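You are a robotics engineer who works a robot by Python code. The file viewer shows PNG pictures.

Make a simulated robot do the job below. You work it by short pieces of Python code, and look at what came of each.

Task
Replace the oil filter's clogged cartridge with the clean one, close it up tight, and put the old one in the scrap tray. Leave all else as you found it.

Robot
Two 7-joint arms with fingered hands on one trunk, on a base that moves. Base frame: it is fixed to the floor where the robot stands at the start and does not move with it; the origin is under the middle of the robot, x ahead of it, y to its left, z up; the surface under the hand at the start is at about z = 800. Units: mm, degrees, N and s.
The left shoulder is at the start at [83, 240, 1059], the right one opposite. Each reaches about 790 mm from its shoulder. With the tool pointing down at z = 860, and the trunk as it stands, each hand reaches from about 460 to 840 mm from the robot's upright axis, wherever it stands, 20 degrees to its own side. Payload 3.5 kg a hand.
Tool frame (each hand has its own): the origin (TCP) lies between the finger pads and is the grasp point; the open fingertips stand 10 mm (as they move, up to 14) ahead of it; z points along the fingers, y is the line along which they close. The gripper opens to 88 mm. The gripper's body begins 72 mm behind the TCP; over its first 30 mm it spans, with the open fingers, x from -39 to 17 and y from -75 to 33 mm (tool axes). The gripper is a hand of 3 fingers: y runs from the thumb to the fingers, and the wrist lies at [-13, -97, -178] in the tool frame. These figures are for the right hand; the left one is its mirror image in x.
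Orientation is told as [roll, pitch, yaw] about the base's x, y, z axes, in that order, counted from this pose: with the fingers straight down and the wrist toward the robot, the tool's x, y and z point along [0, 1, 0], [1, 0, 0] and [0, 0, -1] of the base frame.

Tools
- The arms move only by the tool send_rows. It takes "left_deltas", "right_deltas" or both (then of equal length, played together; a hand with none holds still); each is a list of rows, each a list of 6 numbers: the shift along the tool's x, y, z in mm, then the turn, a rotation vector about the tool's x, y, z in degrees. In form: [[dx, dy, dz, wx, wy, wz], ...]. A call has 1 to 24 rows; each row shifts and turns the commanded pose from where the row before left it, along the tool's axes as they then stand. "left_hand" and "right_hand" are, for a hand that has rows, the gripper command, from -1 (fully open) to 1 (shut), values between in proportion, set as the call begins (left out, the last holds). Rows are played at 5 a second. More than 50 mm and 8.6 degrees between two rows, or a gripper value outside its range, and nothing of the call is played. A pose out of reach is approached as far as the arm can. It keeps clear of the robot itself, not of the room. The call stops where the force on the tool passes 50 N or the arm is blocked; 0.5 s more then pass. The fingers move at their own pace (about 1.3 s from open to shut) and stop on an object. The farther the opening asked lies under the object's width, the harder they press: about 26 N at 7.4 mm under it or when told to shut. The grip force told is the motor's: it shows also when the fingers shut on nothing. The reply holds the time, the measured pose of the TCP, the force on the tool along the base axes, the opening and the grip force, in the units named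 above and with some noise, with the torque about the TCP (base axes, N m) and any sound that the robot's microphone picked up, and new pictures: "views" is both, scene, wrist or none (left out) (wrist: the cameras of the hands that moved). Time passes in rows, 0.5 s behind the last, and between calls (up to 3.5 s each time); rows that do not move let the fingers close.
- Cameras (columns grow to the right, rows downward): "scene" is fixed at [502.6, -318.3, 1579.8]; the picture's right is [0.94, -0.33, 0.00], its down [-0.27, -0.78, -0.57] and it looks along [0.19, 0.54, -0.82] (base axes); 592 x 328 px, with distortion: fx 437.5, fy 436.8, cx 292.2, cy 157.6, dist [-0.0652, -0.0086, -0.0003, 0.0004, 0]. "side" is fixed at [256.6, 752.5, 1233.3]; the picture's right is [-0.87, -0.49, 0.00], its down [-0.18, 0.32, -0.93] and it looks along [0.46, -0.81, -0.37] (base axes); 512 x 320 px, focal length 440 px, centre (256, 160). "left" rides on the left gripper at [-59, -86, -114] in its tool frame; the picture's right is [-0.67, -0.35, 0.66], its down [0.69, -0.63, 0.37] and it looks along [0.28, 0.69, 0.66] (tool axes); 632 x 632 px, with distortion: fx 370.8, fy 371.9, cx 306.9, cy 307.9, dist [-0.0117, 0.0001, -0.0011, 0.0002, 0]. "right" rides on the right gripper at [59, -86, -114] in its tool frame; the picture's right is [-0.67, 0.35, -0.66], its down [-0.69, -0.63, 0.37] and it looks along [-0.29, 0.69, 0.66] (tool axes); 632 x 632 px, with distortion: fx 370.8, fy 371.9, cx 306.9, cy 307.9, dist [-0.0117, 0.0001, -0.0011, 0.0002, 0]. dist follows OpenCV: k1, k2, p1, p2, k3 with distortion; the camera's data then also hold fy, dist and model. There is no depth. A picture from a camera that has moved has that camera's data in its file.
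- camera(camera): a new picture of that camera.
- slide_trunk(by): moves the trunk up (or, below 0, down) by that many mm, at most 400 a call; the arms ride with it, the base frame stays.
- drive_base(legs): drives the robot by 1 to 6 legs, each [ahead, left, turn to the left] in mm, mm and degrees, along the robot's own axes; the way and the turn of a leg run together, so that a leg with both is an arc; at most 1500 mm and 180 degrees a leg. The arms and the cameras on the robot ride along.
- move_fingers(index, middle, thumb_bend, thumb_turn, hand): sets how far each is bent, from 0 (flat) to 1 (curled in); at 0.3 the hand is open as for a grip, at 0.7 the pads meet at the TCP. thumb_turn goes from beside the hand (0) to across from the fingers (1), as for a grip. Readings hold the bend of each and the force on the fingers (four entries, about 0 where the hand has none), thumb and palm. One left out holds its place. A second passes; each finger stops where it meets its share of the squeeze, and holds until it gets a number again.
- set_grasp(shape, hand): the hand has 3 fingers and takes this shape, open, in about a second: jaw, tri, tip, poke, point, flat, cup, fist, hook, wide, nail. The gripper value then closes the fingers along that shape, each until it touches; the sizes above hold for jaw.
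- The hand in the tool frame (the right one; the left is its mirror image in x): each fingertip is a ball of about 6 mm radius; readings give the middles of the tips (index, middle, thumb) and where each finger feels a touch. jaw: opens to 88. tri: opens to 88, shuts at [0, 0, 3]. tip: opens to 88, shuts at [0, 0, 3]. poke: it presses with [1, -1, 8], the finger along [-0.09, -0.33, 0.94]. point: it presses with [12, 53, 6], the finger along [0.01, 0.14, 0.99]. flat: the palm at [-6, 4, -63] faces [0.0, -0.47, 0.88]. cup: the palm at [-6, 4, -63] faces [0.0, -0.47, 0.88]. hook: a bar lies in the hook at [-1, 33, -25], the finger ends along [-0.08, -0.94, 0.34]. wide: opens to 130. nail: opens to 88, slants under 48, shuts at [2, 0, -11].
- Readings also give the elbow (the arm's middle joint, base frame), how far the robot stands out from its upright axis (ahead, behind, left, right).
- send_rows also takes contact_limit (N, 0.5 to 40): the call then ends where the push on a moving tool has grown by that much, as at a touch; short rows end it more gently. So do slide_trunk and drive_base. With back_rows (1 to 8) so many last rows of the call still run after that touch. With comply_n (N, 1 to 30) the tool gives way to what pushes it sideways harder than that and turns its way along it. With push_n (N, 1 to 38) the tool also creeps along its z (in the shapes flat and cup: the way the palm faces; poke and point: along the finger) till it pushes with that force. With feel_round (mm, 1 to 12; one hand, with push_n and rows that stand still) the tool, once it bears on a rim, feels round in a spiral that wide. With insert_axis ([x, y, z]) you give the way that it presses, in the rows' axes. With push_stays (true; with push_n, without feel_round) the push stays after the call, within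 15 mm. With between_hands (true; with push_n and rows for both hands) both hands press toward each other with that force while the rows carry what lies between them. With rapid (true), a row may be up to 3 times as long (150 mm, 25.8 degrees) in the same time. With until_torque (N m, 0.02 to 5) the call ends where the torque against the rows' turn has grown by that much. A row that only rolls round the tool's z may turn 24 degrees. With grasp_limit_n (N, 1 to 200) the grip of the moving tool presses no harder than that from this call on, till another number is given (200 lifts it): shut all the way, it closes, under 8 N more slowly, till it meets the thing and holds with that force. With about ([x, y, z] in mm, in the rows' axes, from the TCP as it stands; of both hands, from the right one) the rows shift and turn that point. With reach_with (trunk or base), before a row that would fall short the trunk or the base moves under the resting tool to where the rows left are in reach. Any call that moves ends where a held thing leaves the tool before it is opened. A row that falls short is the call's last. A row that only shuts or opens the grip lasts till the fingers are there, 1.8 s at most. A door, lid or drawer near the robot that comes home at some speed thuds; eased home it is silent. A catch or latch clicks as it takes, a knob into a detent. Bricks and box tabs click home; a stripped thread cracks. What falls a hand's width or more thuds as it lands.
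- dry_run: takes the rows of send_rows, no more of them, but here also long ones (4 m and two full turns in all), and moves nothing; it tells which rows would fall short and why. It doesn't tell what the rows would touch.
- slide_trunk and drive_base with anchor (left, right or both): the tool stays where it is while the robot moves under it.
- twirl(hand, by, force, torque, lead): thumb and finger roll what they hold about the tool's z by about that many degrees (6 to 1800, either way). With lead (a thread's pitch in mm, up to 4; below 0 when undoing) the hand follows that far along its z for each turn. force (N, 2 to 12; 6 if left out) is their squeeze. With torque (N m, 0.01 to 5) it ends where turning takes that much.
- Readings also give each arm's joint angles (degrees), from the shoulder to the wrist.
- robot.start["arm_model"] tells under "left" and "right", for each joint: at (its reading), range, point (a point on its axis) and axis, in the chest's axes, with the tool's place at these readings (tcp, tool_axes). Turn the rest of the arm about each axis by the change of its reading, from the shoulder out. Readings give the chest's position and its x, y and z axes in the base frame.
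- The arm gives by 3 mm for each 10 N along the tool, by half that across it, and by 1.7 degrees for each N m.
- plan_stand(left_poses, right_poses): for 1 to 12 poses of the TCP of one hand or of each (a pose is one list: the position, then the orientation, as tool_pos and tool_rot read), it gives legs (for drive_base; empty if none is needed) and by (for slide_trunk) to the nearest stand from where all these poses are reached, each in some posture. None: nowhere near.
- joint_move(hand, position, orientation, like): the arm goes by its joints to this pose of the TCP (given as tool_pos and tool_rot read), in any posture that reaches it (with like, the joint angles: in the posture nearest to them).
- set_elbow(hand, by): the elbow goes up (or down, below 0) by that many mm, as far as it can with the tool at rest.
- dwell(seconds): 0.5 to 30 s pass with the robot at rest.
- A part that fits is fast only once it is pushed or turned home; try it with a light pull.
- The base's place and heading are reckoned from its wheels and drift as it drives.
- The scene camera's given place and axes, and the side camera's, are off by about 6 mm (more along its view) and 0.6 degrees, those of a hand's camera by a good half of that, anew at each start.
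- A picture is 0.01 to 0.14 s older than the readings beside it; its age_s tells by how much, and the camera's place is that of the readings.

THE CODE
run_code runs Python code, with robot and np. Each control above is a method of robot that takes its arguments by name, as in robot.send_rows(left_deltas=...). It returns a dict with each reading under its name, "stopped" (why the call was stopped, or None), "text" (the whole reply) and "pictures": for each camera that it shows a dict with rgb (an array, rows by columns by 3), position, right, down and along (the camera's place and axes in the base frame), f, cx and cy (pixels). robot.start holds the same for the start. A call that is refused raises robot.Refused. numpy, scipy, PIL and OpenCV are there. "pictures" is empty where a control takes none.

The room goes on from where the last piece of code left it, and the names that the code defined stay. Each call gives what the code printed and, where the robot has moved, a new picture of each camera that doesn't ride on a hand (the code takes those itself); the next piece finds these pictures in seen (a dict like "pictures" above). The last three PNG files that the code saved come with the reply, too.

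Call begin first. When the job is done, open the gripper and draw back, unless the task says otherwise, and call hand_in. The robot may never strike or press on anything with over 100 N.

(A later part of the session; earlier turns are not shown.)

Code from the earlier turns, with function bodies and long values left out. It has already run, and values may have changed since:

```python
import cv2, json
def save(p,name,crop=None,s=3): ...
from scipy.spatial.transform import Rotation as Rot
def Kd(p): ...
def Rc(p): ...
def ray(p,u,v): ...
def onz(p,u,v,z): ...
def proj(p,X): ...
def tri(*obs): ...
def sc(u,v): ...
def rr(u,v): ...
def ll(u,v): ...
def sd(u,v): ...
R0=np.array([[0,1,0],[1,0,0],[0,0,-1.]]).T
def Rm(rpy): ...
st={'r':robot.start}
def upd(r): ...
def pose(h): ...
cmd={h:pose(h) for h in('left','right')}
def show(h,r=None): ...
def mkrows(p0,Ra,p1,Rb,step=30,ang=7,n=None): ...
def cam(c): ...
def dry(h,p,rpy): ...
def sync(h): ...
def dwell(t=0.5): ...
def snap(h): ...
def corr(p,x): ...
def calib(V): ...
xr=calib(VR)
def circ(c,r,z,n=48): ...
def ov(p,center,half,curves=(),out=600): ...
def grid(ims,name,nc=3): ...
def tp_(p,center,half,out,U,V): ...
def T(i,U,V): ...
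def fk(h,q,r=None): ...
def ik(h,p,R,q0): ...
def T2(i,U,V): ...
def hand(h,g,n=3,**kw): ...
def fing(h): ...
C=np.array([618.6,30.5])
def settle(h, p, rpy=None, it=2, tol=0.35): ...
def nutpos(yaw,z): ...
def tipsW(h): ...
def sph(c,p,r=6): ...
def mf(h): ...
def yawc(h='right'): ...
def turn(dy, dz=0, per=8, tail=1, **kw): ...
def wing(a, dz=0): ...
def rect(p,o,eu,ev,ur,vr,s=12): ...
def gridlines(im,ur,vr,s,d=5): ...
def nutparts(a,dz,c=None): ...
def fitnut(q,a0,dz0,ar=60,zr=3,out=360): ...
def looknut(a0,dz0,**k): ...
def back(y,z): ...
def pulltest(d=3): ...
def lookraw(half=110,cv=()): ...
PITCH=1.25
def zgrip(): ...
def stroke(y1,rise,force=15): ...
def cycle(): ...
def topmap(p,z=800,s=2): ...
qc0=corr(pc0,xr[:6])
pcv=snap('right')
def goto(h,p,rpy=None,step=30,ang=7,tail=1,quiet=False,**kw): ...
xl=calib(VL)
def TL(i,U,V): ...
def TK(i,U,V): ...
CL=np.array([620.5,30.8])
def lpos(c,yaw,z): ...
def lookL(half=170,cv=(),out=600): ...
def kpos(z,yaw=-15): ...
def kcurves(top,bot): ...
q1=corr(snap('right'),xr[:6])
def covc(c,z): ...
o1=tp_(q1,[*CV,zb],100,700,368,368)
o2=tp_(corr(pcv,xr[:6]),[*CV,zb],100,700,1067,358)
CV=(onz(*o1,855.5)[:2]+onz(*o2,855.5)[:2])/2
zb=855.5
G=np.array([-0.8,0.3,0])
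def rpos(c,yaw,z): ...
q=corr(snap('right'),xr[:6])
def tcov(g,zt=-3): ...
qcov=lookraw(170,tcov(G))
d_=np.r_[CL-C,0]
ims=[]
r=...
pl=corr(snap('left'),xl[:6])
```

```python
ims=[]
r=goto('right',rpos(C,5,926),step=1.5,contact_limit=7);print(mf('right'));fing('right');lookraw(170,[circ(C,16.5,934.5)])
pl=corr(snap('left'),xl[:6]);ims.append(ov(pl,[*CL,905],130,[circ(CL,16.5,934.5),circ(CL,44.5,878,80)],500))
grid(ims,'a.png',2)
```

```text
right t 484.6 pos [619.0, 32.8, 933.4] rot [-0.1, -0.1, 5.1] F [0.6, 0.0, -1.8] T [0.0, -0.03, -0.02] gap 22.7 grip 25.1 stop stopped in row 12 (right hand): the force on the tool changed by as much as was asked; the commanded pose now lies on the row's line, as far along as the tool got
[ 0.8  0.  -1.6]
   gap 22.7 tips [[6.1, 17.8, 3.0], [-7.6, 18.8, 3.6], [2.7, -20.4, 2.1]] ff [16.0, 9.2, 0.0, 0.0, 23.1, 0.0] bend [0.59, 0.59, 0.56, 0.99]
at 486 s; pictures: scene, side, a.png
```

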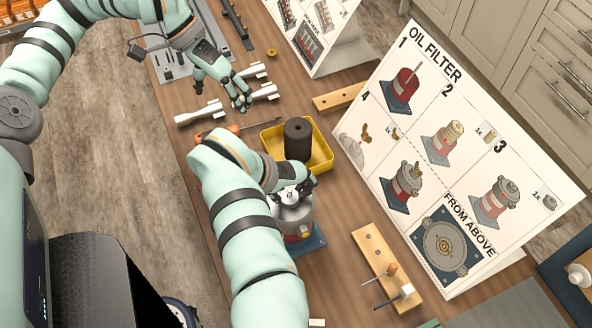

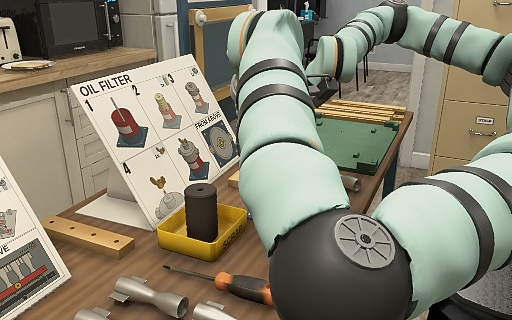

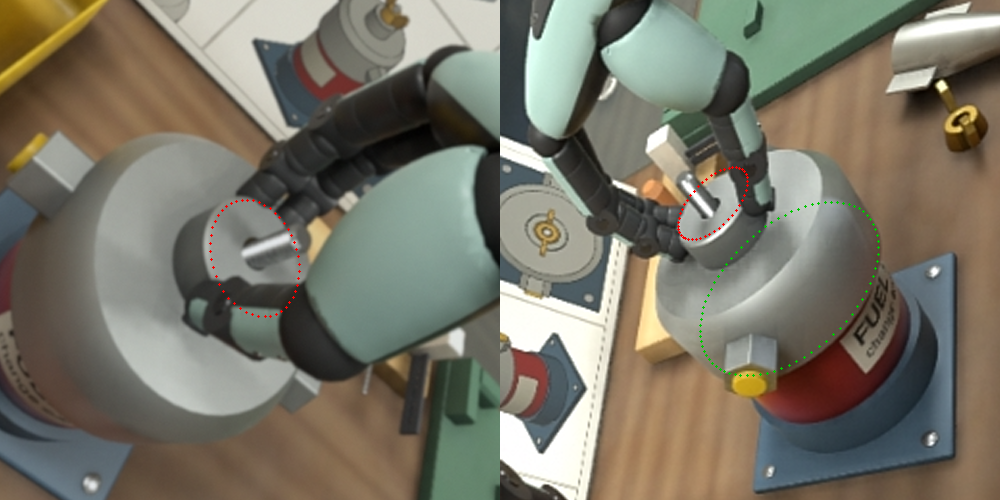

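```python
ims=[]
goto('right',cmd['right'][0]-[0,0,3.5],step=1.5);print(mf('right'))
goto('right',cmd['right'][0]+[0,0,2],step=2,quiet=True)
hand('right',0.2,n=3);hand('right',-0.3,n=2);show('right')
goto('right',[617.8,30.4,985],[0,0,5],step=10);settle('right',[617.8,30.4,985],[0,0,5],tol=0.7)
q=corr(snap('right'),xr[:6])
cv=[circ(C,16.5,934.5),circ(C,3.5,952.5,20),circ(C,40,918.5)]
grid([ov(qc0,[*C,915],140,cv,800),ov(q,[*C,915],140,cv,800)],'a.png',2)
```

```text
right t 486.6 pos [618.6, 33.2, 933.1] rot [-0.2, -0.3, 5.1] F [-1.3, 2.3, 4.1] T [-0.01, -0.01, 0.05] gap 22.7 grip 24.6 stop None
[-0.8  1.7  5.3]
right t 491.1 pos [617.5, 32.4, 935.0] rot [-0.2, -0.2, 5.0] F [-0.3, 0.0, -0.1] T [-0.03, 0.02, -0.03] gap 57.1 grip 0.1 stop None
right t 492.6 pos [616.8, 30.3, 986.0] rot [-0.1, -0.2, 5.0] F [1.0, 0.0, 0.0] T [0.0, 0.01, 0.02] gap 57.1 grip 0.0 stop None
right t 494.6 pos [618.5, 30.9, 986.6] rot [0.2, -0.3, 5.0] F [0.6, 0.7, -0.2] T [0.0, -0.01, 0.0] gap 57.1 grip 0.1 stop None
at 495 s; pictures: scene, side, a.png
```

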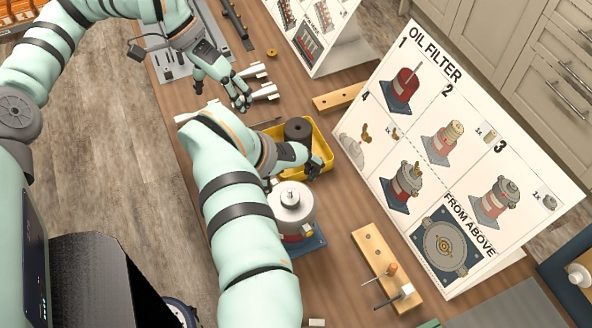

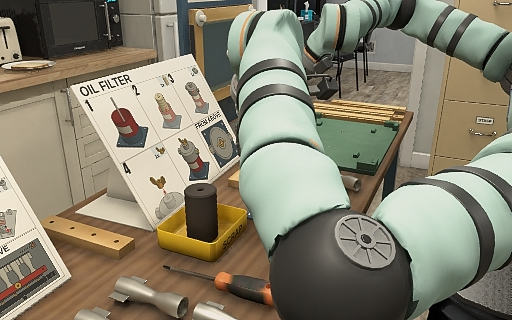

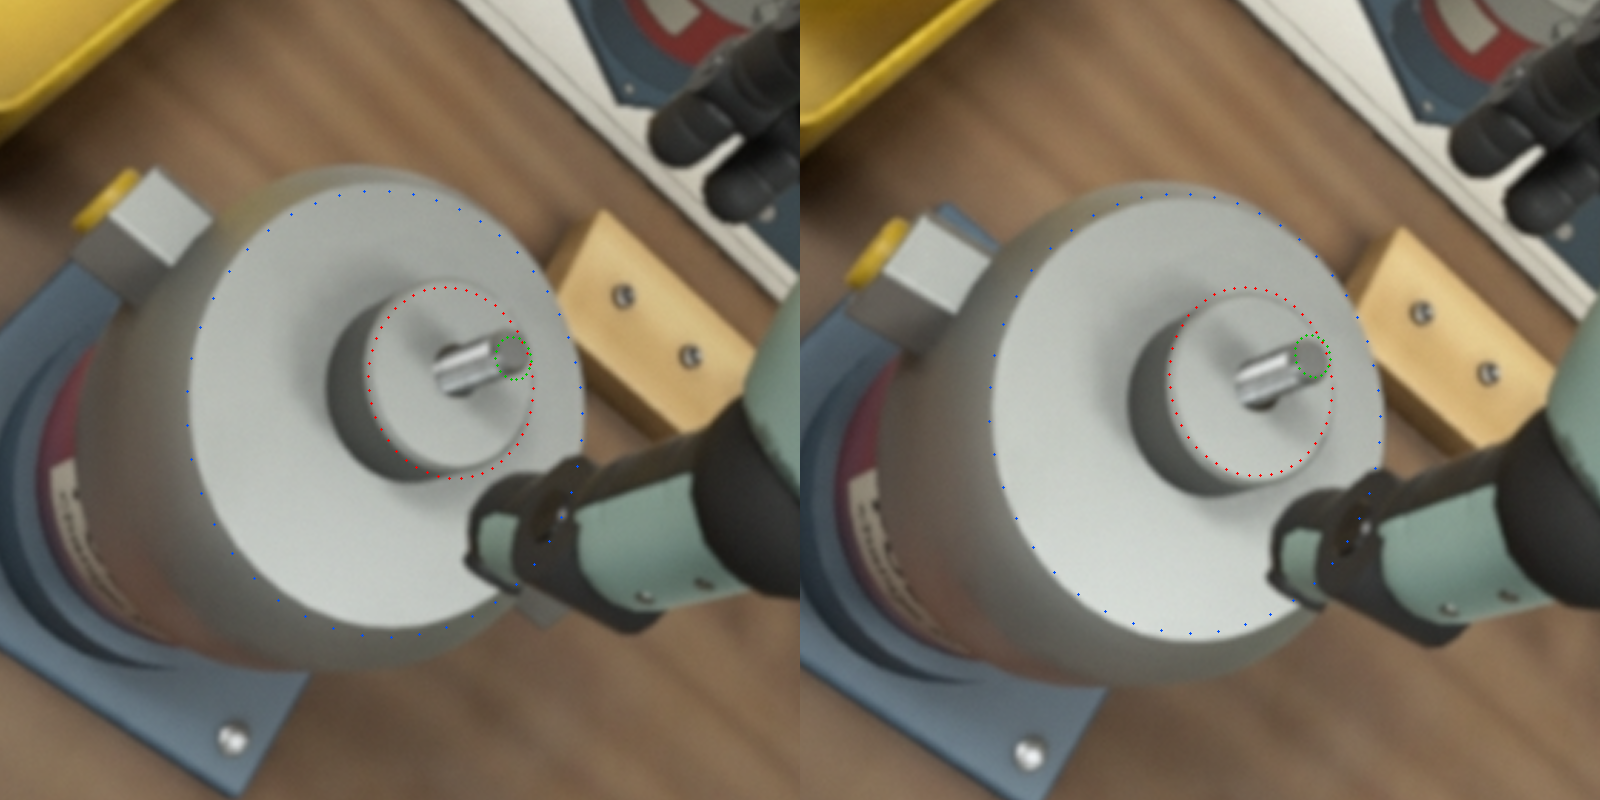

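```python
def pang(p,pts):
    X=np.array([onz(*tp_(p,[*C,915],140,800,*u),904) for u in pts]);m=X.mean(0)[:2]-C;return np.degrees(np.arctan2(m[1],m[0]))-90,np.linalg.norm(m)
a0_=pang(qc0,[(108,215),(157,168),(212,218),(170,265)]);a1_=pang(q,[(881,268),(925,213),(990,260),(957,315)]);print(a0_,a1_)
d=a0_[0]-a1_[0]
G=np.array([-0.8,0.3,0])
goto('right',rpos(C,5-d,932),[0,0,5-d],step=6,contact_limit=4);settle('right',rpos(C,5-d,932),[0,0,5-d],tol=0.8)
hand('right',0.1,n=2);hand('right',1,n=6,grasp_limit_n=18);print(mf('right'))
turn(d,per=2,tail=3);show('right')
hand('right',0.2,n=3);hand('right',-0.3,n=2)
goto('right',[617.8,30.4,985],[0,0,5],step=10);settle('right',[617.8,30.4,985],[0,0,5],tol=0.7)
q=corr(snap('right'),xr[:6])
grid([ov(qc0,[*C,915],140,cv,800),ov(q,[*C,915],140,cv,800)],'a.png',2)
```

```text
(np.float64(0.9935119765860065), np.float64(53.63514318628252)) (np.float64(11.923427407179474), np.float64(51.56352514752708))
right t 497.9 pos [617.3, 30.0, 932.4] rot [0.1, -0.6, 15.6] F [0.5, -0.7, -0.6] T [-0.02, 0.01, 0.03] gap 57.1 grip 0.1 stop None
right t 500.0 pos [618.9, 31.5, 934.2] rot [0.0, -0.1, 15.9] F [-0.6, 0.8, 0.2] T [0.03, 0.03, 0.02] gap 57.1 grip 0.1 stop None
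[ 0.2  0.2 -0.1]
right t 505.8 pos [619.1, 31.7, 932.2] rot [0.0, 0.2, 5.1] F [0.7, -0.2, 1.1] T [0.01, -0.02, 0.06] gap 26.5 grip 17.9 stop None
right t 510.1 pos [616.9, 30.6, 986.9] rot [0.0, 0.2, 5.0] F [-0.8, 0.0, 0.5] T [0.0, 0.0, -0.02] gap 56.4 grip 0.0 stop None
right t 512.4 pos [617.9, 28.6, 985.2] rot [-0.1, 0.2, 4.9] F [0.5, -0.3, 0.6] T [-0.01, 0.0, 0.0] gap 56.4 grip 0.1 stop None
at 513 s; pictures: scene, side, a.png
```

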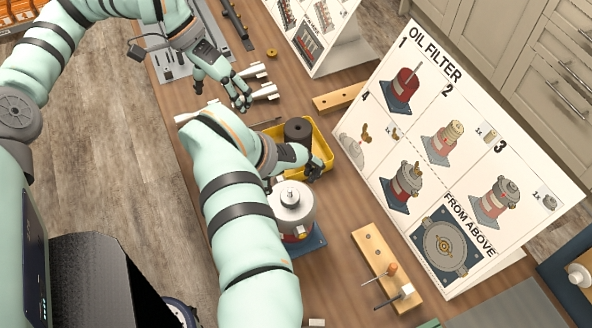

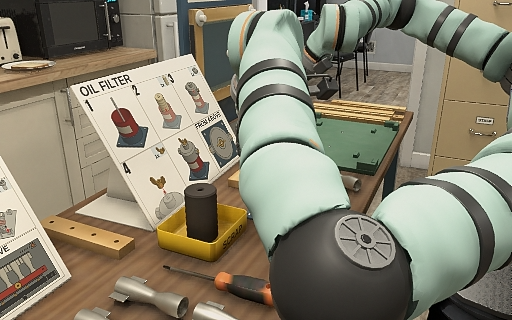

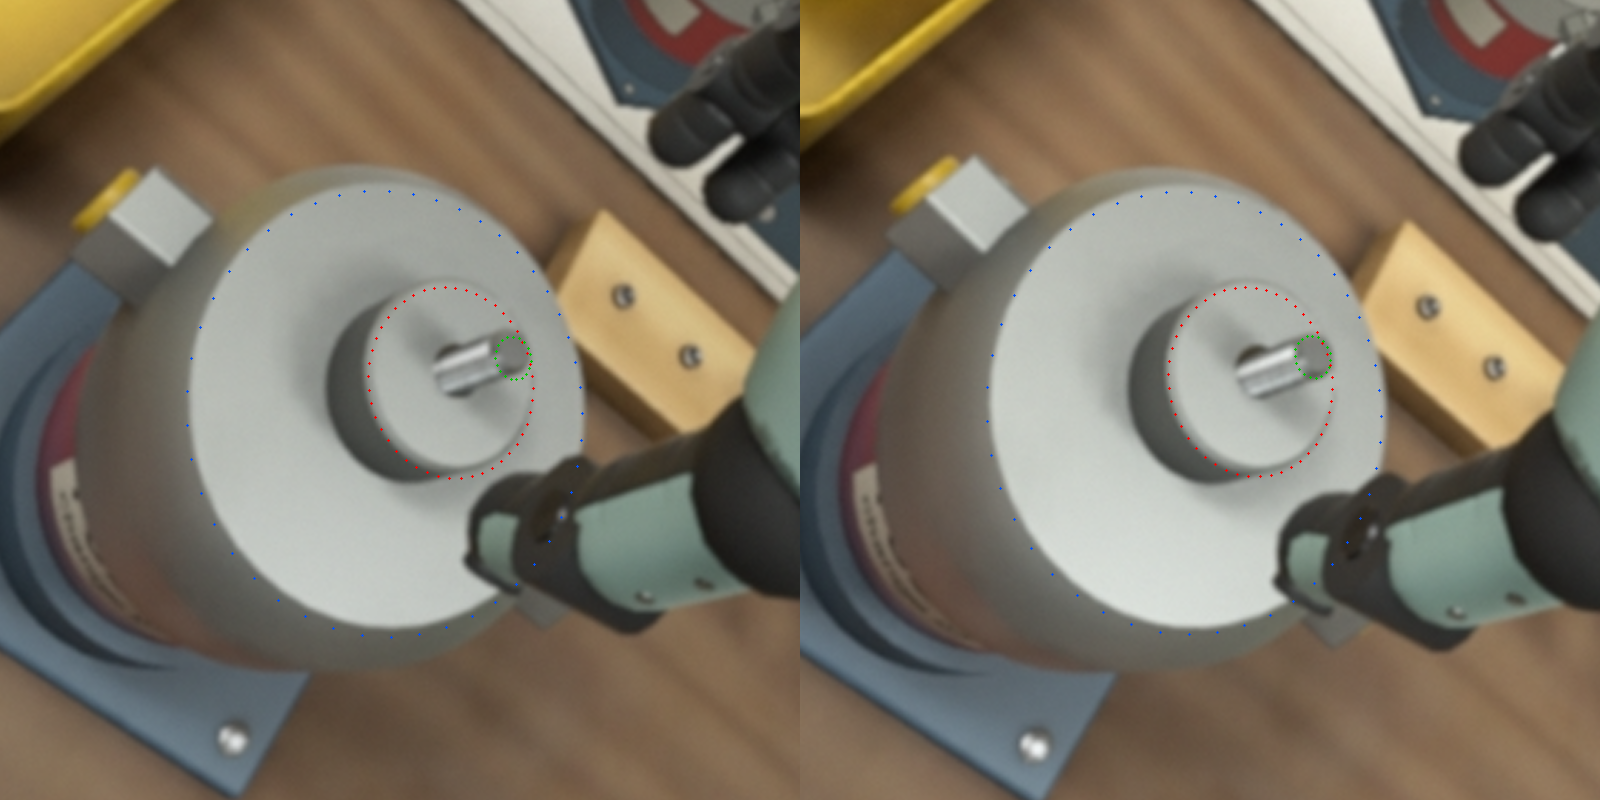

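```python
goto('right',[572,-108,990],[0,0,20],step=25)
goto('right',[572,-108,850],[0,0,30],step=20);n1=corr(snap('right'),xr[:6])
goto('right',[560,-100,860],[0,0,-20],step=20);n2=corr(snap('right'),xr[:6])
N=np.array([572,-108.])
def nutc(c,a,dz): return [np.vstack(nutparts(a,dz,c)[:2]),circ(c,8.3,946.5+dz),circ(c,4.3,946.5+dz,20)]
grid([ov(p,[*N,810],60,nutc(N,35,-134),700) for p in(n1,n2)],'a.png',2)
```

```text
right t 514.7 pos [572.7, -109.7, 989.8] rot [-0.3, -0.2, 20.0] F [-0.8, 1.0, -0.1] T [0.0, 0.0, 0.0] gap 56.4 grip 0.1 stop None
right t 516.5 pos [572.8, -110.3, 849.7] rot [0.2, -0.1, 30.0] F [0.1, 0.3, -0.8] T [0.0, 0.0, -0.03] gap 56.4 grip 0.0 stop None
right t 519.0 pos [561.4, -101.8, 860.2] rot [0.0, -0.2, -20.4] F [0.9, -0.1, 0.0] T [-0.02, -0.03, 0.03] gap 56.4 grip 0.1 stop None
at 519 s; pictures: scene, side, a.png
```

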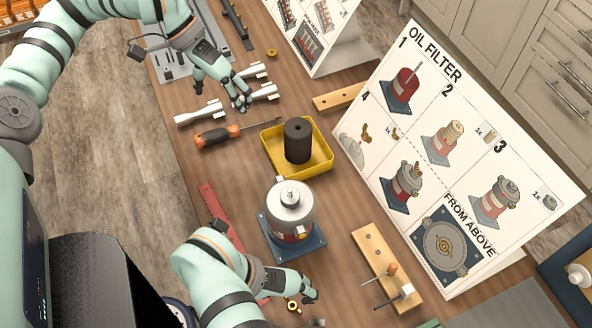

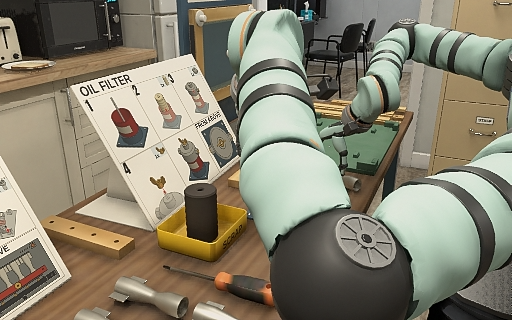

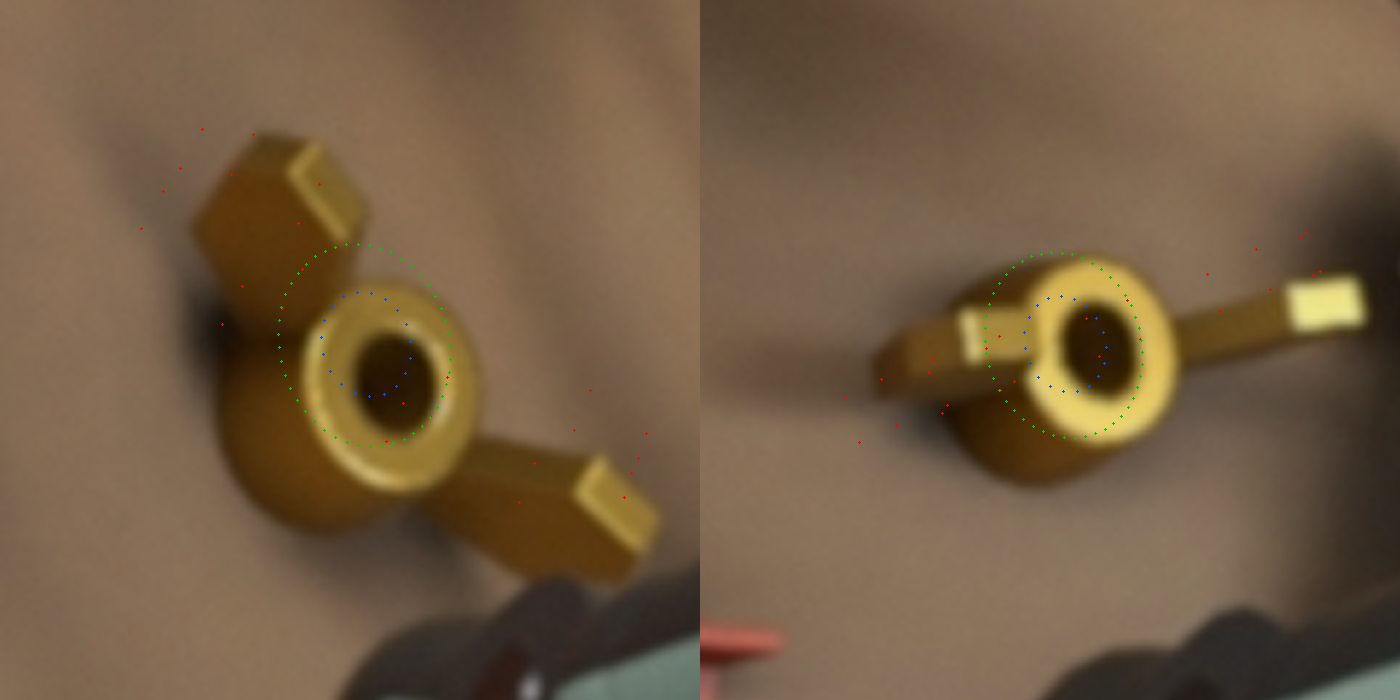

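```python
def TN(p,U,V): return tp_(p,[572,-108,810],60,700,U,V)
h_=tri(TN(n1,393,386),TN(n2,1101,351));print(h_,onz(*TN(n1,393,386),812.5),onz(*TN(n2,1101,351),812.5))
w1=tri(TN(n1,328,192),TN(n2,1000,334));w2=tri(TN(n1,617,505),TN(n2,1325,304));dd=w1[0]-w2[0];an=np.degrees(np.arctan2(dd[1],dd[0]))-90;print(w1,w2,an)
N=(onz(*TN(n1,393,386),812.5)+onz(*TN(n2,1101,351),812.5))[:2]/2
G=np.array([-0.3,0.0,0])
hand('right',0.1,n=3)
goto('right',rpos(N,an,845),[0,0,an],step=15);settle('right',rpos(N,an,845),[0,0,an],it=1)
goto('right',rpos(N,an,811),[0,0,an],step=3,contact_limit=3);settle('right',rpos(N,an,811),[0,0,an],tol=0.6)
q=corr(snap('right'),xr[:6]);grid([ov(q,[*N,810],90,nutc(N,an,-134)+[sph(c,q) for c in tipsW('right')],800)],'a.png',1)
```

```text
(array([ 572.9, -112. ,  812.2]), [0.1, 0.1]) [ 572.8 -112.1  812.5] [ 572.6 -111.8  812.5]
(array([566.1, -95.7, 823.4]), [0.3, 0.3]) (array([ 580.1, -127.9,  823.7]), [0.2, 0.2]) 23.50388408762801
right t 522.6 pos [574.2, -115.3, 845.8] rot [0.0, 0.1, 23.9] F [-0.1, 0.2, 0.4] T [0.0, -0.01, 0.06] gap 39.6 grip 0.0 stop None
right t 523.5 pos [573.0, -111.2, 844.0] rot [-0.2, 0.0, 23.1] F [0.5, -0.4, -0.3] T [-0.04, 0.01, 0.03] gap 39.6 grip 0.2 stop None
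right t 526.3 pos [571.5, -112.0, 811.0] rot [-0.1, 0.0, 23.1] F [1.1, 0.0, -0.4] T [0.0, -0.03, 0.01] gap 39.6 grip 0.0 stop None
right t 527.8 pos [573.1, -111.9, 811.0] rot [-0.1, 0.0, 23.6] F [0.1, 0.1, 0.1] T [-0.02, 0.02, -0.03] gap 39.6 grip 0.2 stop None
at 528 s; pictures: scene, side, a.png
```

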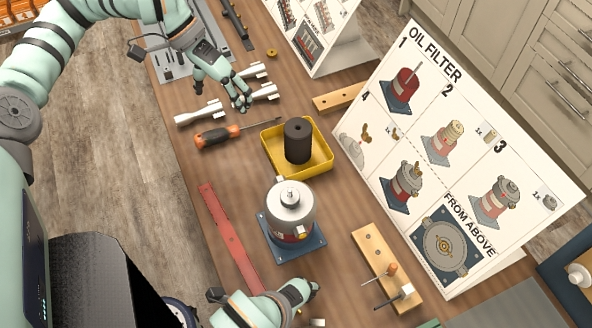

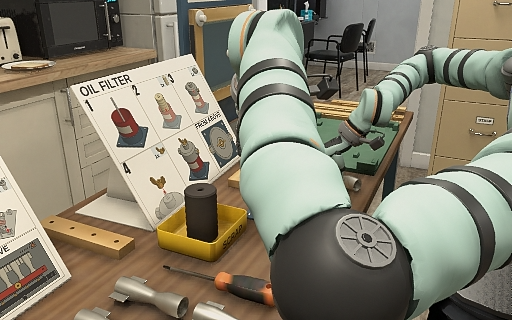

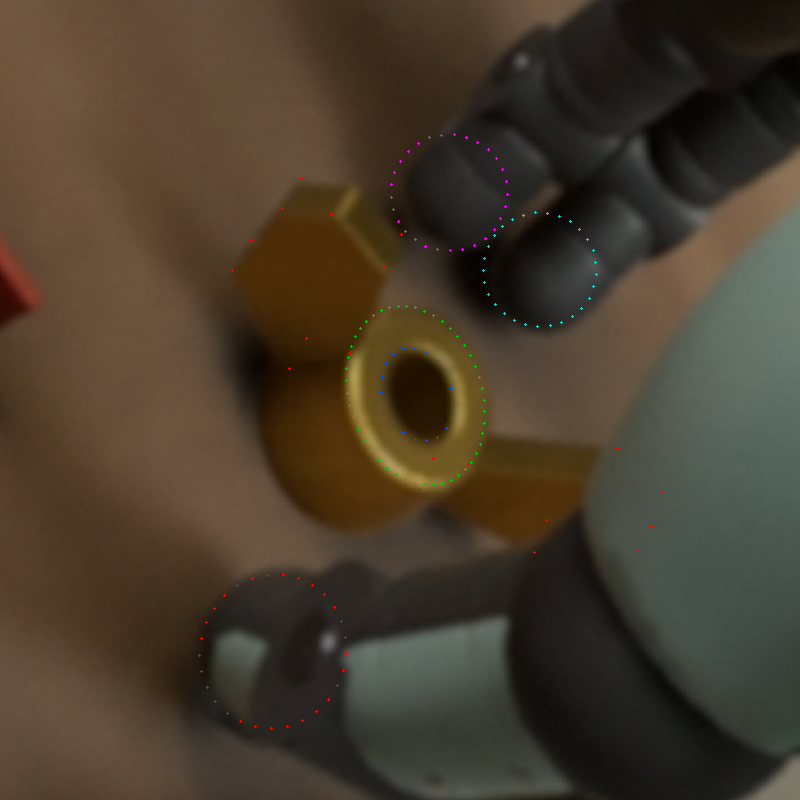

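```python
def tnut(g,zt,rv=(0,0,0)):
    # nut model in the tool frame: hub top at tool z=zt, axis through g, turned by rv (tool axes)
    a,R=pose('right');out=[];dR=Rot.from_rotvec(rv,degrees=True).as_matrix()
    for c in nutc([0,0],0,-946.5)+[circ([0,0],10,-11.8)]:
        loc=(c@R0)@dR.T+[g[0],g[1],zt];out.append(a+loc@R.T)
    return out
ims=[]
hand('right',0.45,n=2);hand('right',1,n=6,grasp_limit_n=11);print(mf('right'));show('right');fing('right');print(st['r'].get('right_touch'))
lookraw(80,tnut(G,-1.5))
goto('right',cmd['right'][0]+[0,0,24],step=6);fing('right');lookraw(80,tnut(G,-1.5))
goto('right',[572,-110,990],step=20,quiet=True)
goto('right',rpos(C,an,985),[0,0,an],step=20);fing('right');qn=lookraw(80,tnut(G,-1.5))
grid(ims,'a.png',3)
pl=corr(snap('left'),xl[:6])
grid([ov(pl,[*CL,970],55,[c+d_ for c in tnut(G,-1.5)]+[circ(CL,3.5,952.5,16)],800)],'b.png',1)
```

```text
[-0.1  0.   0.1]
right t 532.1 pos [573.1, -111.2, 810.7] rot [-0.1, 0.0, 23.6] F [-0.3, 0.0, -0.1] T [-0.02, 0.01, -0.02] gap 9.3 grip 8.0 stop None
   gap 9.3 tips [[4.4, 10.6, 4.9], [-9.2, 10.0, 3.1], [0.2, -13.6, 3.1]] ff [6.3, 2.9, 0.0, 0.0, 7.8, 0.0] bend [0.65, 0.66, 0.64, 1.0]
[[4.2, 7.0, 2.9], [-7.4, 7.3, 3.1], [-1.3, -9.4, 3.4]]
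right t 533.5 pos [573.9, -109.8, 835.3] rot [-0.1, 0.0, 23.6] F [0.1, -0.4, -0.9] T [0.01, 0.03, 0.03] gap 8.9 grip 7.6 stop None
   gap 8.9 tips [[6.3, 10.7, 3.9], [-10.1, 10.0, 4.1], [0.2, -13.6, 3.1]] ff [6.0, 2.6, 0.0, 0.0, 7.5, 0.0] bend [0.65, 0.66, 0.64, 1.0]
right t 537.6 pos [617.4, 30.8, 984.8] rot [0.2, 0.0, 23.6] F [0.5, 0.1, -1.0] T [0.01, 0.03, 0.01] gap 9.3 grip 8.6 stop None
   gap 9.3 tips [[6.2, 10.2, 4.5], [-10.1, 10.0, 4.1], [0.6, -14.1, 3.7]] ff [7.3, 3.5, 0.1, 0.0, 9.3, 0.1] bend [0.65, 0.66, 0.64, 1.0]
at 538 s; pictures: scene, side, a.png, b.png
```

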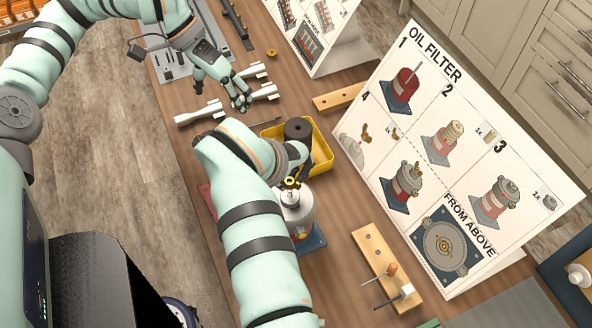

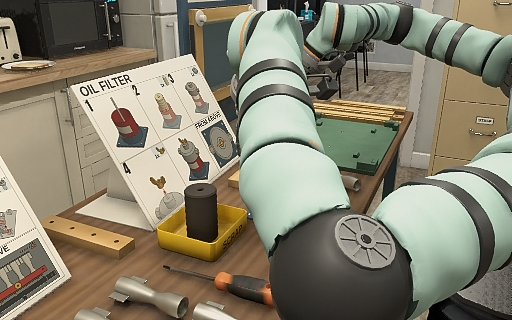

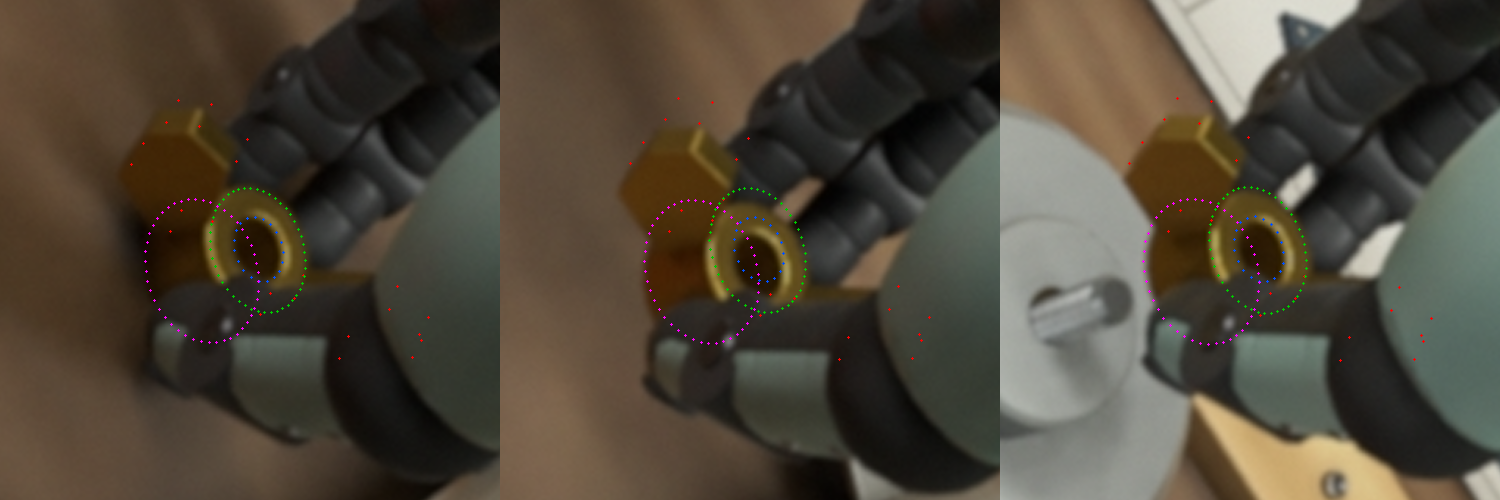

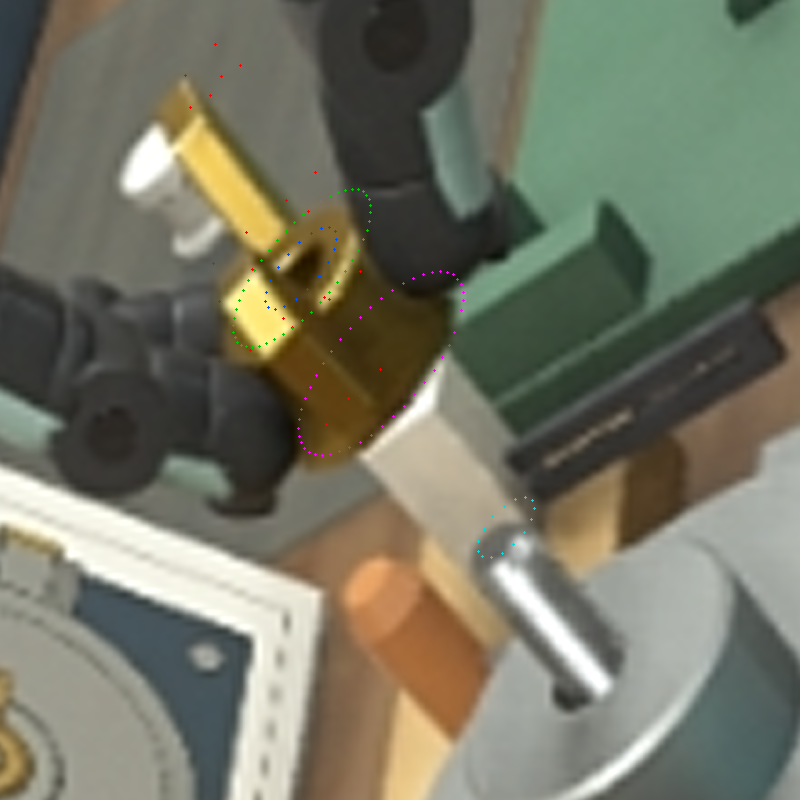

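```python
ims=[]
G=np.array([-0.8,-0.5,0])
goto('right',rpos(C,an,967),[0,0,an],step=4);settle('right',rpos(C,an,967),[0,0,an],tol=0.5,it=3);print(rpos(C,an,967))
qn=lookraw(80,tnut(G,-1.3)+[circ(C,3.5,952.5,16),circ(C,4.5,934.5,16)])
pl=corr(snap('left'),xl[:6])
ims.append(ov(pl,[*CL,955],45,[c+d_ for c in tnut(G,-1.3)]+[circ(CL,3.5,952.5,16)],500))
grid([cv2.resize(i,None,fx=1.6,fy=1.6) for i in ims],'a.png',2)
```

```text
right t 539.4 pos [620.2, 33.0, 967.6] rot [0.1, 0.0, 23.6] F [0.8, 0.0, -1.4] T [0.03, -0.02, -0.02] gap 9.3 grip 8.8 stop None
right t 542.9 pos [619.2, 32.2, 966.8] rot [-0.6, 0.0, 23.4] F [0.3, 0.1, -1.0] T [-0.03, 0.02, 0.02] gap 9.4 grip 10.8 stop None
[618.7  31.4 967. ]
at 543 s; pictures: scene, side, a.png
```

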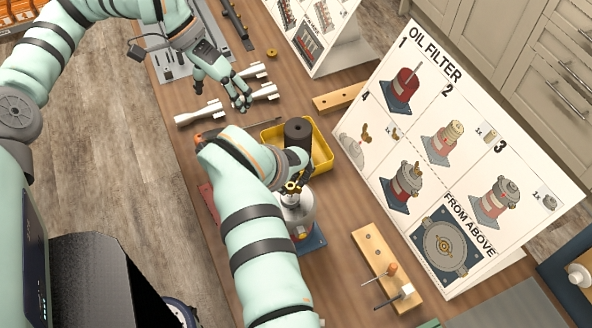

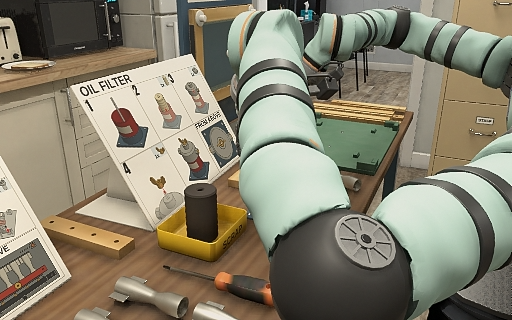

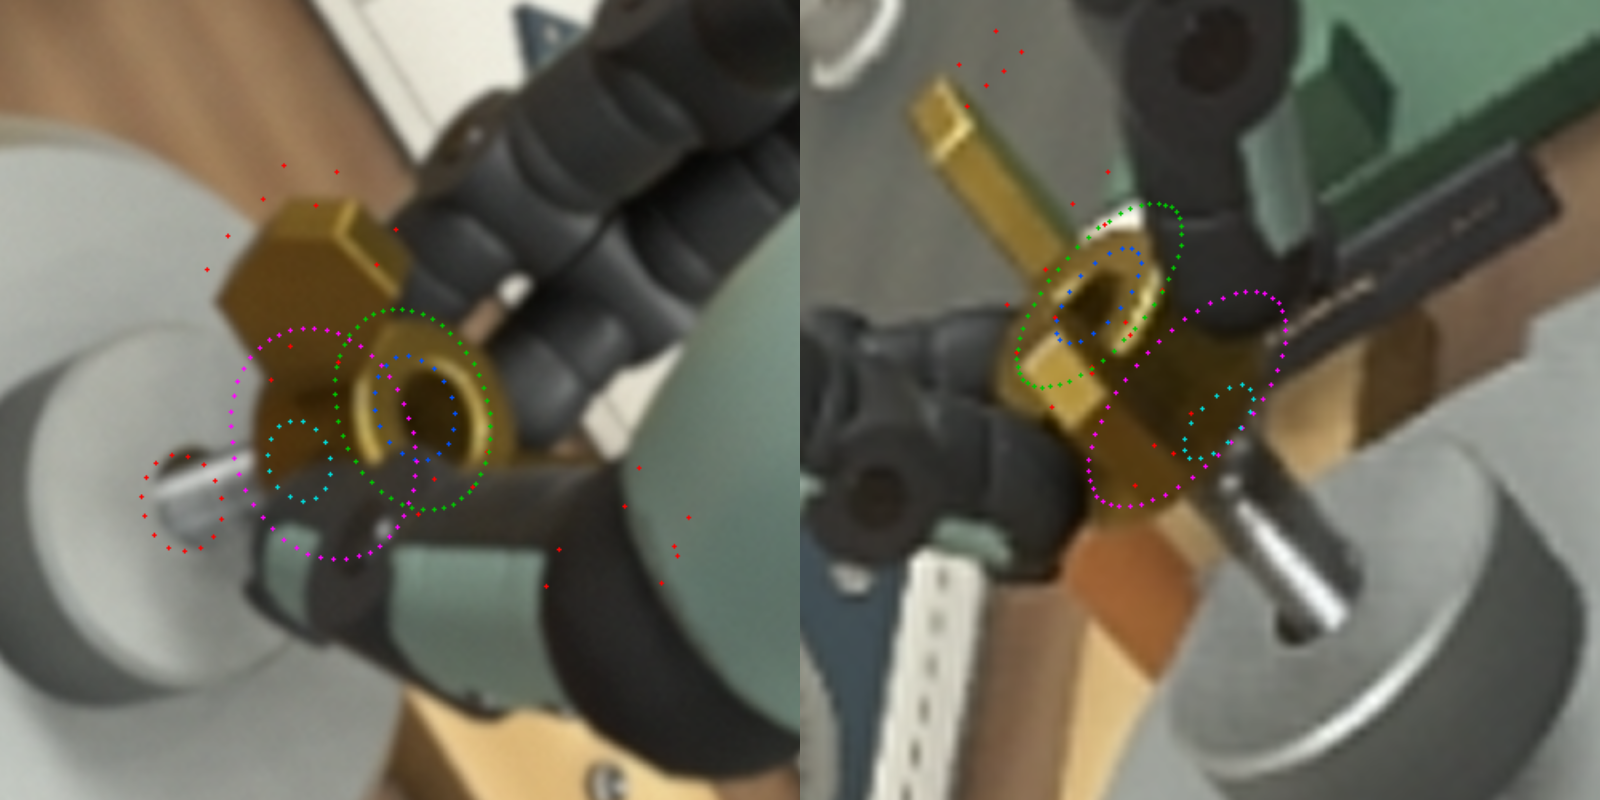

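```python
ims=[]
p0=cmd['right'][0]+[-0.7,0.3,0]
r=goto('right',[p0[0],p0[1],946],step=1.2,contact_limit=3);print(mf('right'));fing('right')
G=np.array([-1.5,-0.5,0])
qn=lookraw(80,tnut(G,-1.3)+[circ(C,3.5,952.5,16),circ(C,4.5,934.5,16)])
pl=corr(snap('left'),xl[:6])
ims.append(ov(pl,[*CL,950],45,[],500))
grid([cv2.resize(i,None,fx=1.6,fy=1.6) for i in ims],'a.png',2)
```

```text
right t 547.3 pos [619.1, 31.9, 950.8] rot [-0.6, 0.1, 23.4] F [0.7, -1.2, -0.9] T [-0.02, 0.02, 0.03] gap 10.3 grip 11.2 stop stopped in row 17 (right hand): the force on the tool changed by as much as was asked; the commanded pose now lies on the row's line, as far along as the tool got
[-0.4 -0.9  0.3]
   gap 10.3 tips [[6.2, 10.2, 4.5], [-8.6, 10.0, 2.7], [1.0, -12.6, 2.3]] ff [8.1, 4.9, 0.0, 0.0, 11.4, 0.0] bend [0.66, 0.66, 0.64, 1.0]
at 548 s; pictures: scene, side, a.png
```

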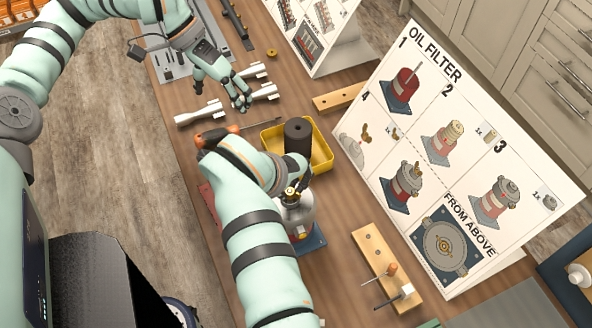

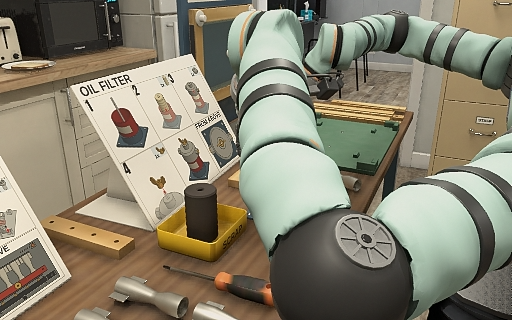

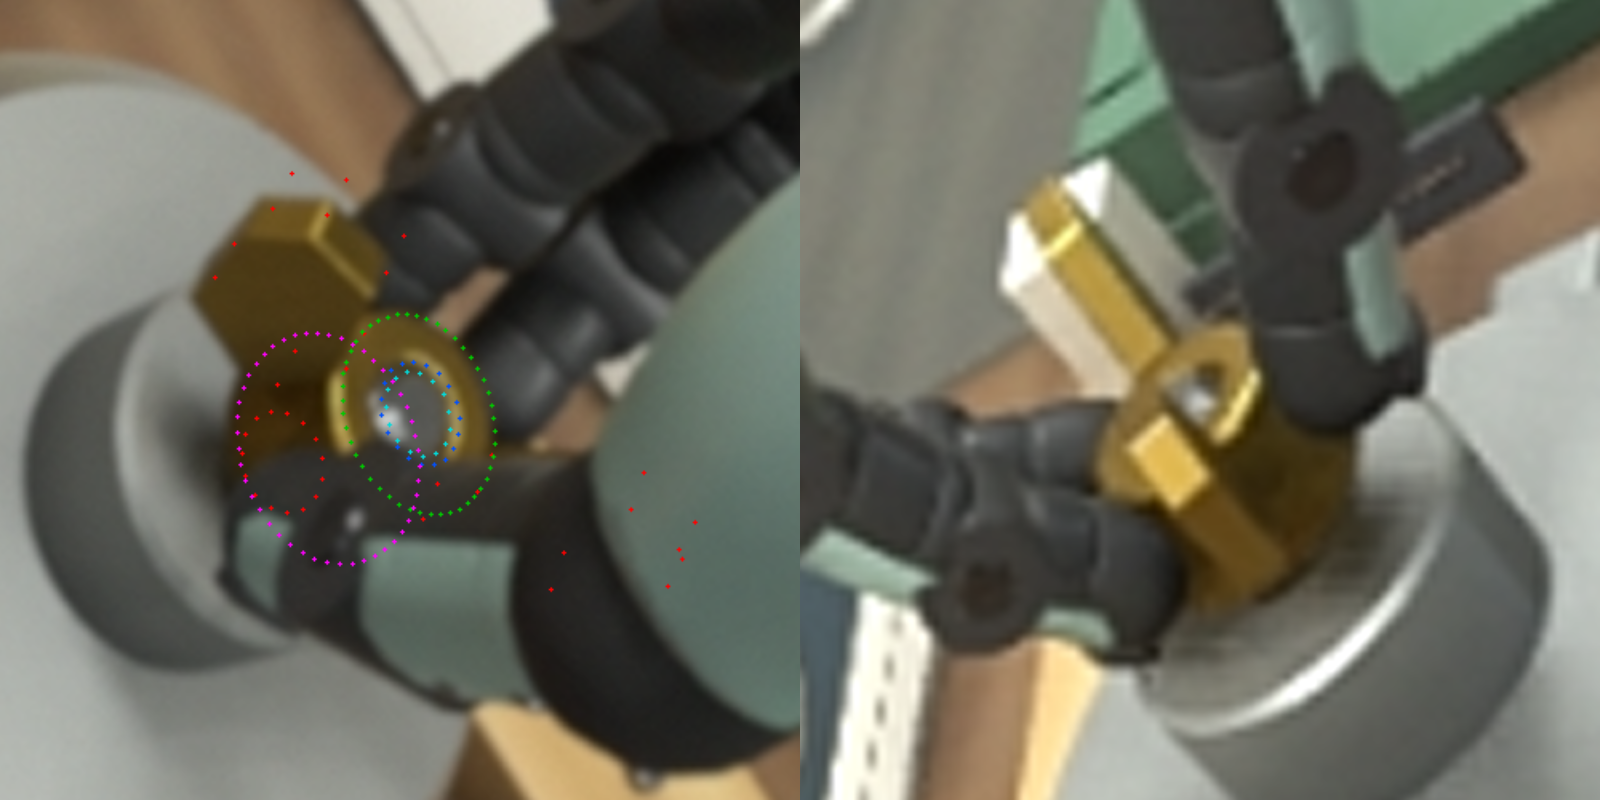

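```python
goto('left',[540,275,985],[0,0,-45],step=20)
G=np.array([-0.8,-0.3,0])
goto('right',cmd['right'][0]-[0,0,1.5],quiet=True);print(mf('right'))
for k in range(3):
    r=turn(-27,dz=-0.15,per=7,tail=2,until_torque=0.3);show('right');fing('right')
    if r['stopped']:break
f,p0=pulltest(3.5)
goto('right',p0,quiet=True);print(yawc())
ims=[];lookraw(90);grid(ims,'a.png',1)
```

```text
left t 550.2 pos [537.0, 273.3, 984.7] rot [-0.1, -0.1, -44.8] F [0.2, 0.5, -0.5] T [0.01, -0.01, -0.03] gap 80.3 grip 0.0 stop None
[-1.5 -0.9  3.1]
right t 552.5 pos [619.8, 32.0, 951.2] rot [-0.3, -0.1, -3.9] F [-1.3, 0.7, 2.5] T [0.02, 0.03, 0.05] gap 10.0 grip 10.9 stop None
   gap 10.0 tips [[5.1, 10.2, 4.2], [-9.6, 10.7, 3.2], [1.1, -13.4, 2.0]] ff [11.1, 4.8, 0.0, 0.1, 12.0, 0.1] bend [0.66, 0.65, 0.64, 1.0]
right t 553.9 pos [621.4, 32.0, 950.6] rot [-0.2, -0.3, -30.8] F [0.4, 1.5, 2.0] T [0.0, 0.01, 0.05] gap 10.1 grip 10.9 stop None
   gap 10.1 tips [[4.6, 10.2, 3.8], [-9.6, 10.7, 3.2], [1.1, -12.7, 2.9]] ff [10.4, 4.7, 0.0, 0.0, 11.3, 0.1] bend [0.66, 0.65, 0.64, 1.0]
right t 555.3 pos [620.4, 31.4, 950.2] rot [0.0, -0.5, -57.5] F [0.1, 0.3, 1.8] T [0.0, -0.03, 0.04] gap 9.1 grip 10.9 stop None
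   gap 9.1 tips [[4.9, 10.2, 3.4], [-8.8, 11.1, 3.6], [0.7, -12.9, 2.1]] ff [9.2, 4.5, 0.1, 0.0, 11.0, 0.0] bend [0.65, 0.65, 0.64, 1.0]
   pull [ 0.5 -0.1  1.8] [ 0.6 -0.4 -5. ] 950.2 951.1
-57.6
at 558 s; pictures: scene, side, a.png
```

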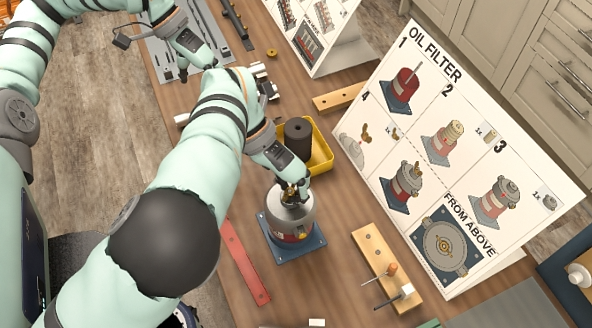

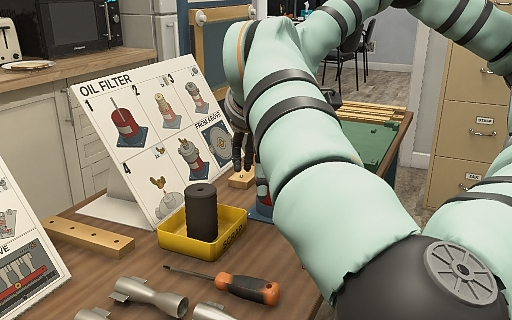

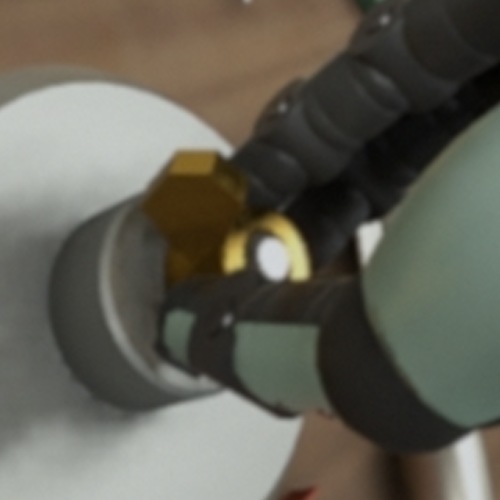

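```python
G=np.array([0.3,0.3,0])
ims=[]
nut=dict(on=65.,a=143.)
def dzn(): return max(0,5.0-nut['on']/360*PITCH)
def zg(): return max(946.3,945+dzn())
def backT(y):
    hand('right',-0.6,n=4)
    d=y-yawc();turn(d/2,per=16,tail=0);turn(d/2,dz=zg()-cmd['right'][0][2],per=16,tail=2)
    settle('right',nutpos(y,zg()),[0,0,y],it=1)
def strokeT(y1,force=14,tq=0.25,per=10):
    hand('right',0.4,n=2);hand('right',1,n=4,grasp_limit_n=force)
    d=y1-yawc();drop=min(abs(d)/360*PITCH,max(0,cmd['right'][0][2]-946.3))
    for k in range(2):
        r=turn(d/2,dz=-drop/2,per=per,tail=2,until_torque=tq)
        if r['stopped']: break
    show('right');fing('right');return r
backT(135);a,z=looknut(140,dzn(),ar=40);nut['on']+=nut['a']-a;nut['a']=a;print(nut)
for i in range(3):
    r=strokeT(-56)
    if r['stopped']: break
    nut['on']+=180
    backT(132);a,z=looknut(135,dzn(),ar=40);nut['on']+=nut['a']-a;nut['a']=a;print(nut,dzn())
    if abs(a-132)>25: break
grid(ims,'a.png',4)
```

```text
right t 565.3 pos [617.6, 30.4, 950.1] rot [-0.1, 0.5, 134.8] F [-0.3, -0.6, 0.3] T [-0.01, 0.0, 0.02] gap 69.4 grip 0.0 stop None
   nut 134.0 5.8 0.42
{'on': 74.0, 'a': 134.0}
right t 573.8 pos [619.5, 31.0, 949.2] rot [0.4, -0.3, -56.0] F [4.4, 2.3, -0.5] T [0.0, -0.02, 0.06] gap 10.8 grip 14.5 stop None
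   gap 10.8 tips [[5.7, 10.3, 3.0], [-8.1, 8.6, 2.9], [1.1, -13.0, 1.7]] ff [14.0, 5.9, 0.0, 0.0, 10.8, 0.0] bend [0.67, 0.67, 0.62, 1.0]
right t 582.3 pos [620.4, 30.0, 950.8] rot [-0.2, 0.2, 132.1] F [-0.4, 0.4, 0.9] T [-0.01, -0.02, -0.01] gap 69.9 grip 0.1 stop None
   nut 139.0 5.1 0.44
{'on': 249.0, 'a': 139.0} 4.135416666666667
right t 590.5 pos [618.6, 30.1, 949.5] rot [0.3, -0.2, -56.1] F [-0.6, 7.2, -0.1] T [0.05, 0.03, 0.06] gap 10.2 grip 13.7 stop None
   gap 10.2 tips [[5.5, 10.4, 2.6], [-9.1, 8.6, 2.9], [2.1, -13.4, 2.8]] ff [10.1, 3.9, 0.1, 0.0, 15.1, 0.0] bend [0.66, 0.68, 0.64, 1.0]
right t 598.3 pos [619.4, 30.4, 948.5] rot [0.4, 0.2, 131.8] F [0.1, -0.5, -0.3] T [0.01, -0.01, 0.0] gap 71.5 grip 0.1 stop None
   nut 138.0 2.5 0.43
{'on': 430.0, 'a': 138.0} 3.5069444444444446
right t 606.4 pos [619.3, 32.4, 948.3] rot [-0.2, 0.2, -56.2] F [0.5, 3.6, -0.2] T [0.01, 0.0, 0.01] gap 11.4 grip 13.8 stop None
   gap 11.4 tips [[4.7, 11.2, 3.3], [-10.2, 9.4, 3.7], [-0.1, -13.1, 1.7]] ff [10.1, 4.7, 0.0, 0.1, 12.5, 0.0] bend [0.66, 0.67, 0.64, 1.0]
right t 613.4 pos [619.5, 30.2, 948.3] rot [0.1, -0.1, 131.7] F [-0.2, -0.7, 0.6] T [0.0, -0.02, -0.02] gap 70.8 grip 0.0 stop None
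   nut 140.0 3.7 0.48
{'on': 608.0, 'a': 140.0} 2.888888888888889
at 613 s; pictures: scene, side, a.png
```

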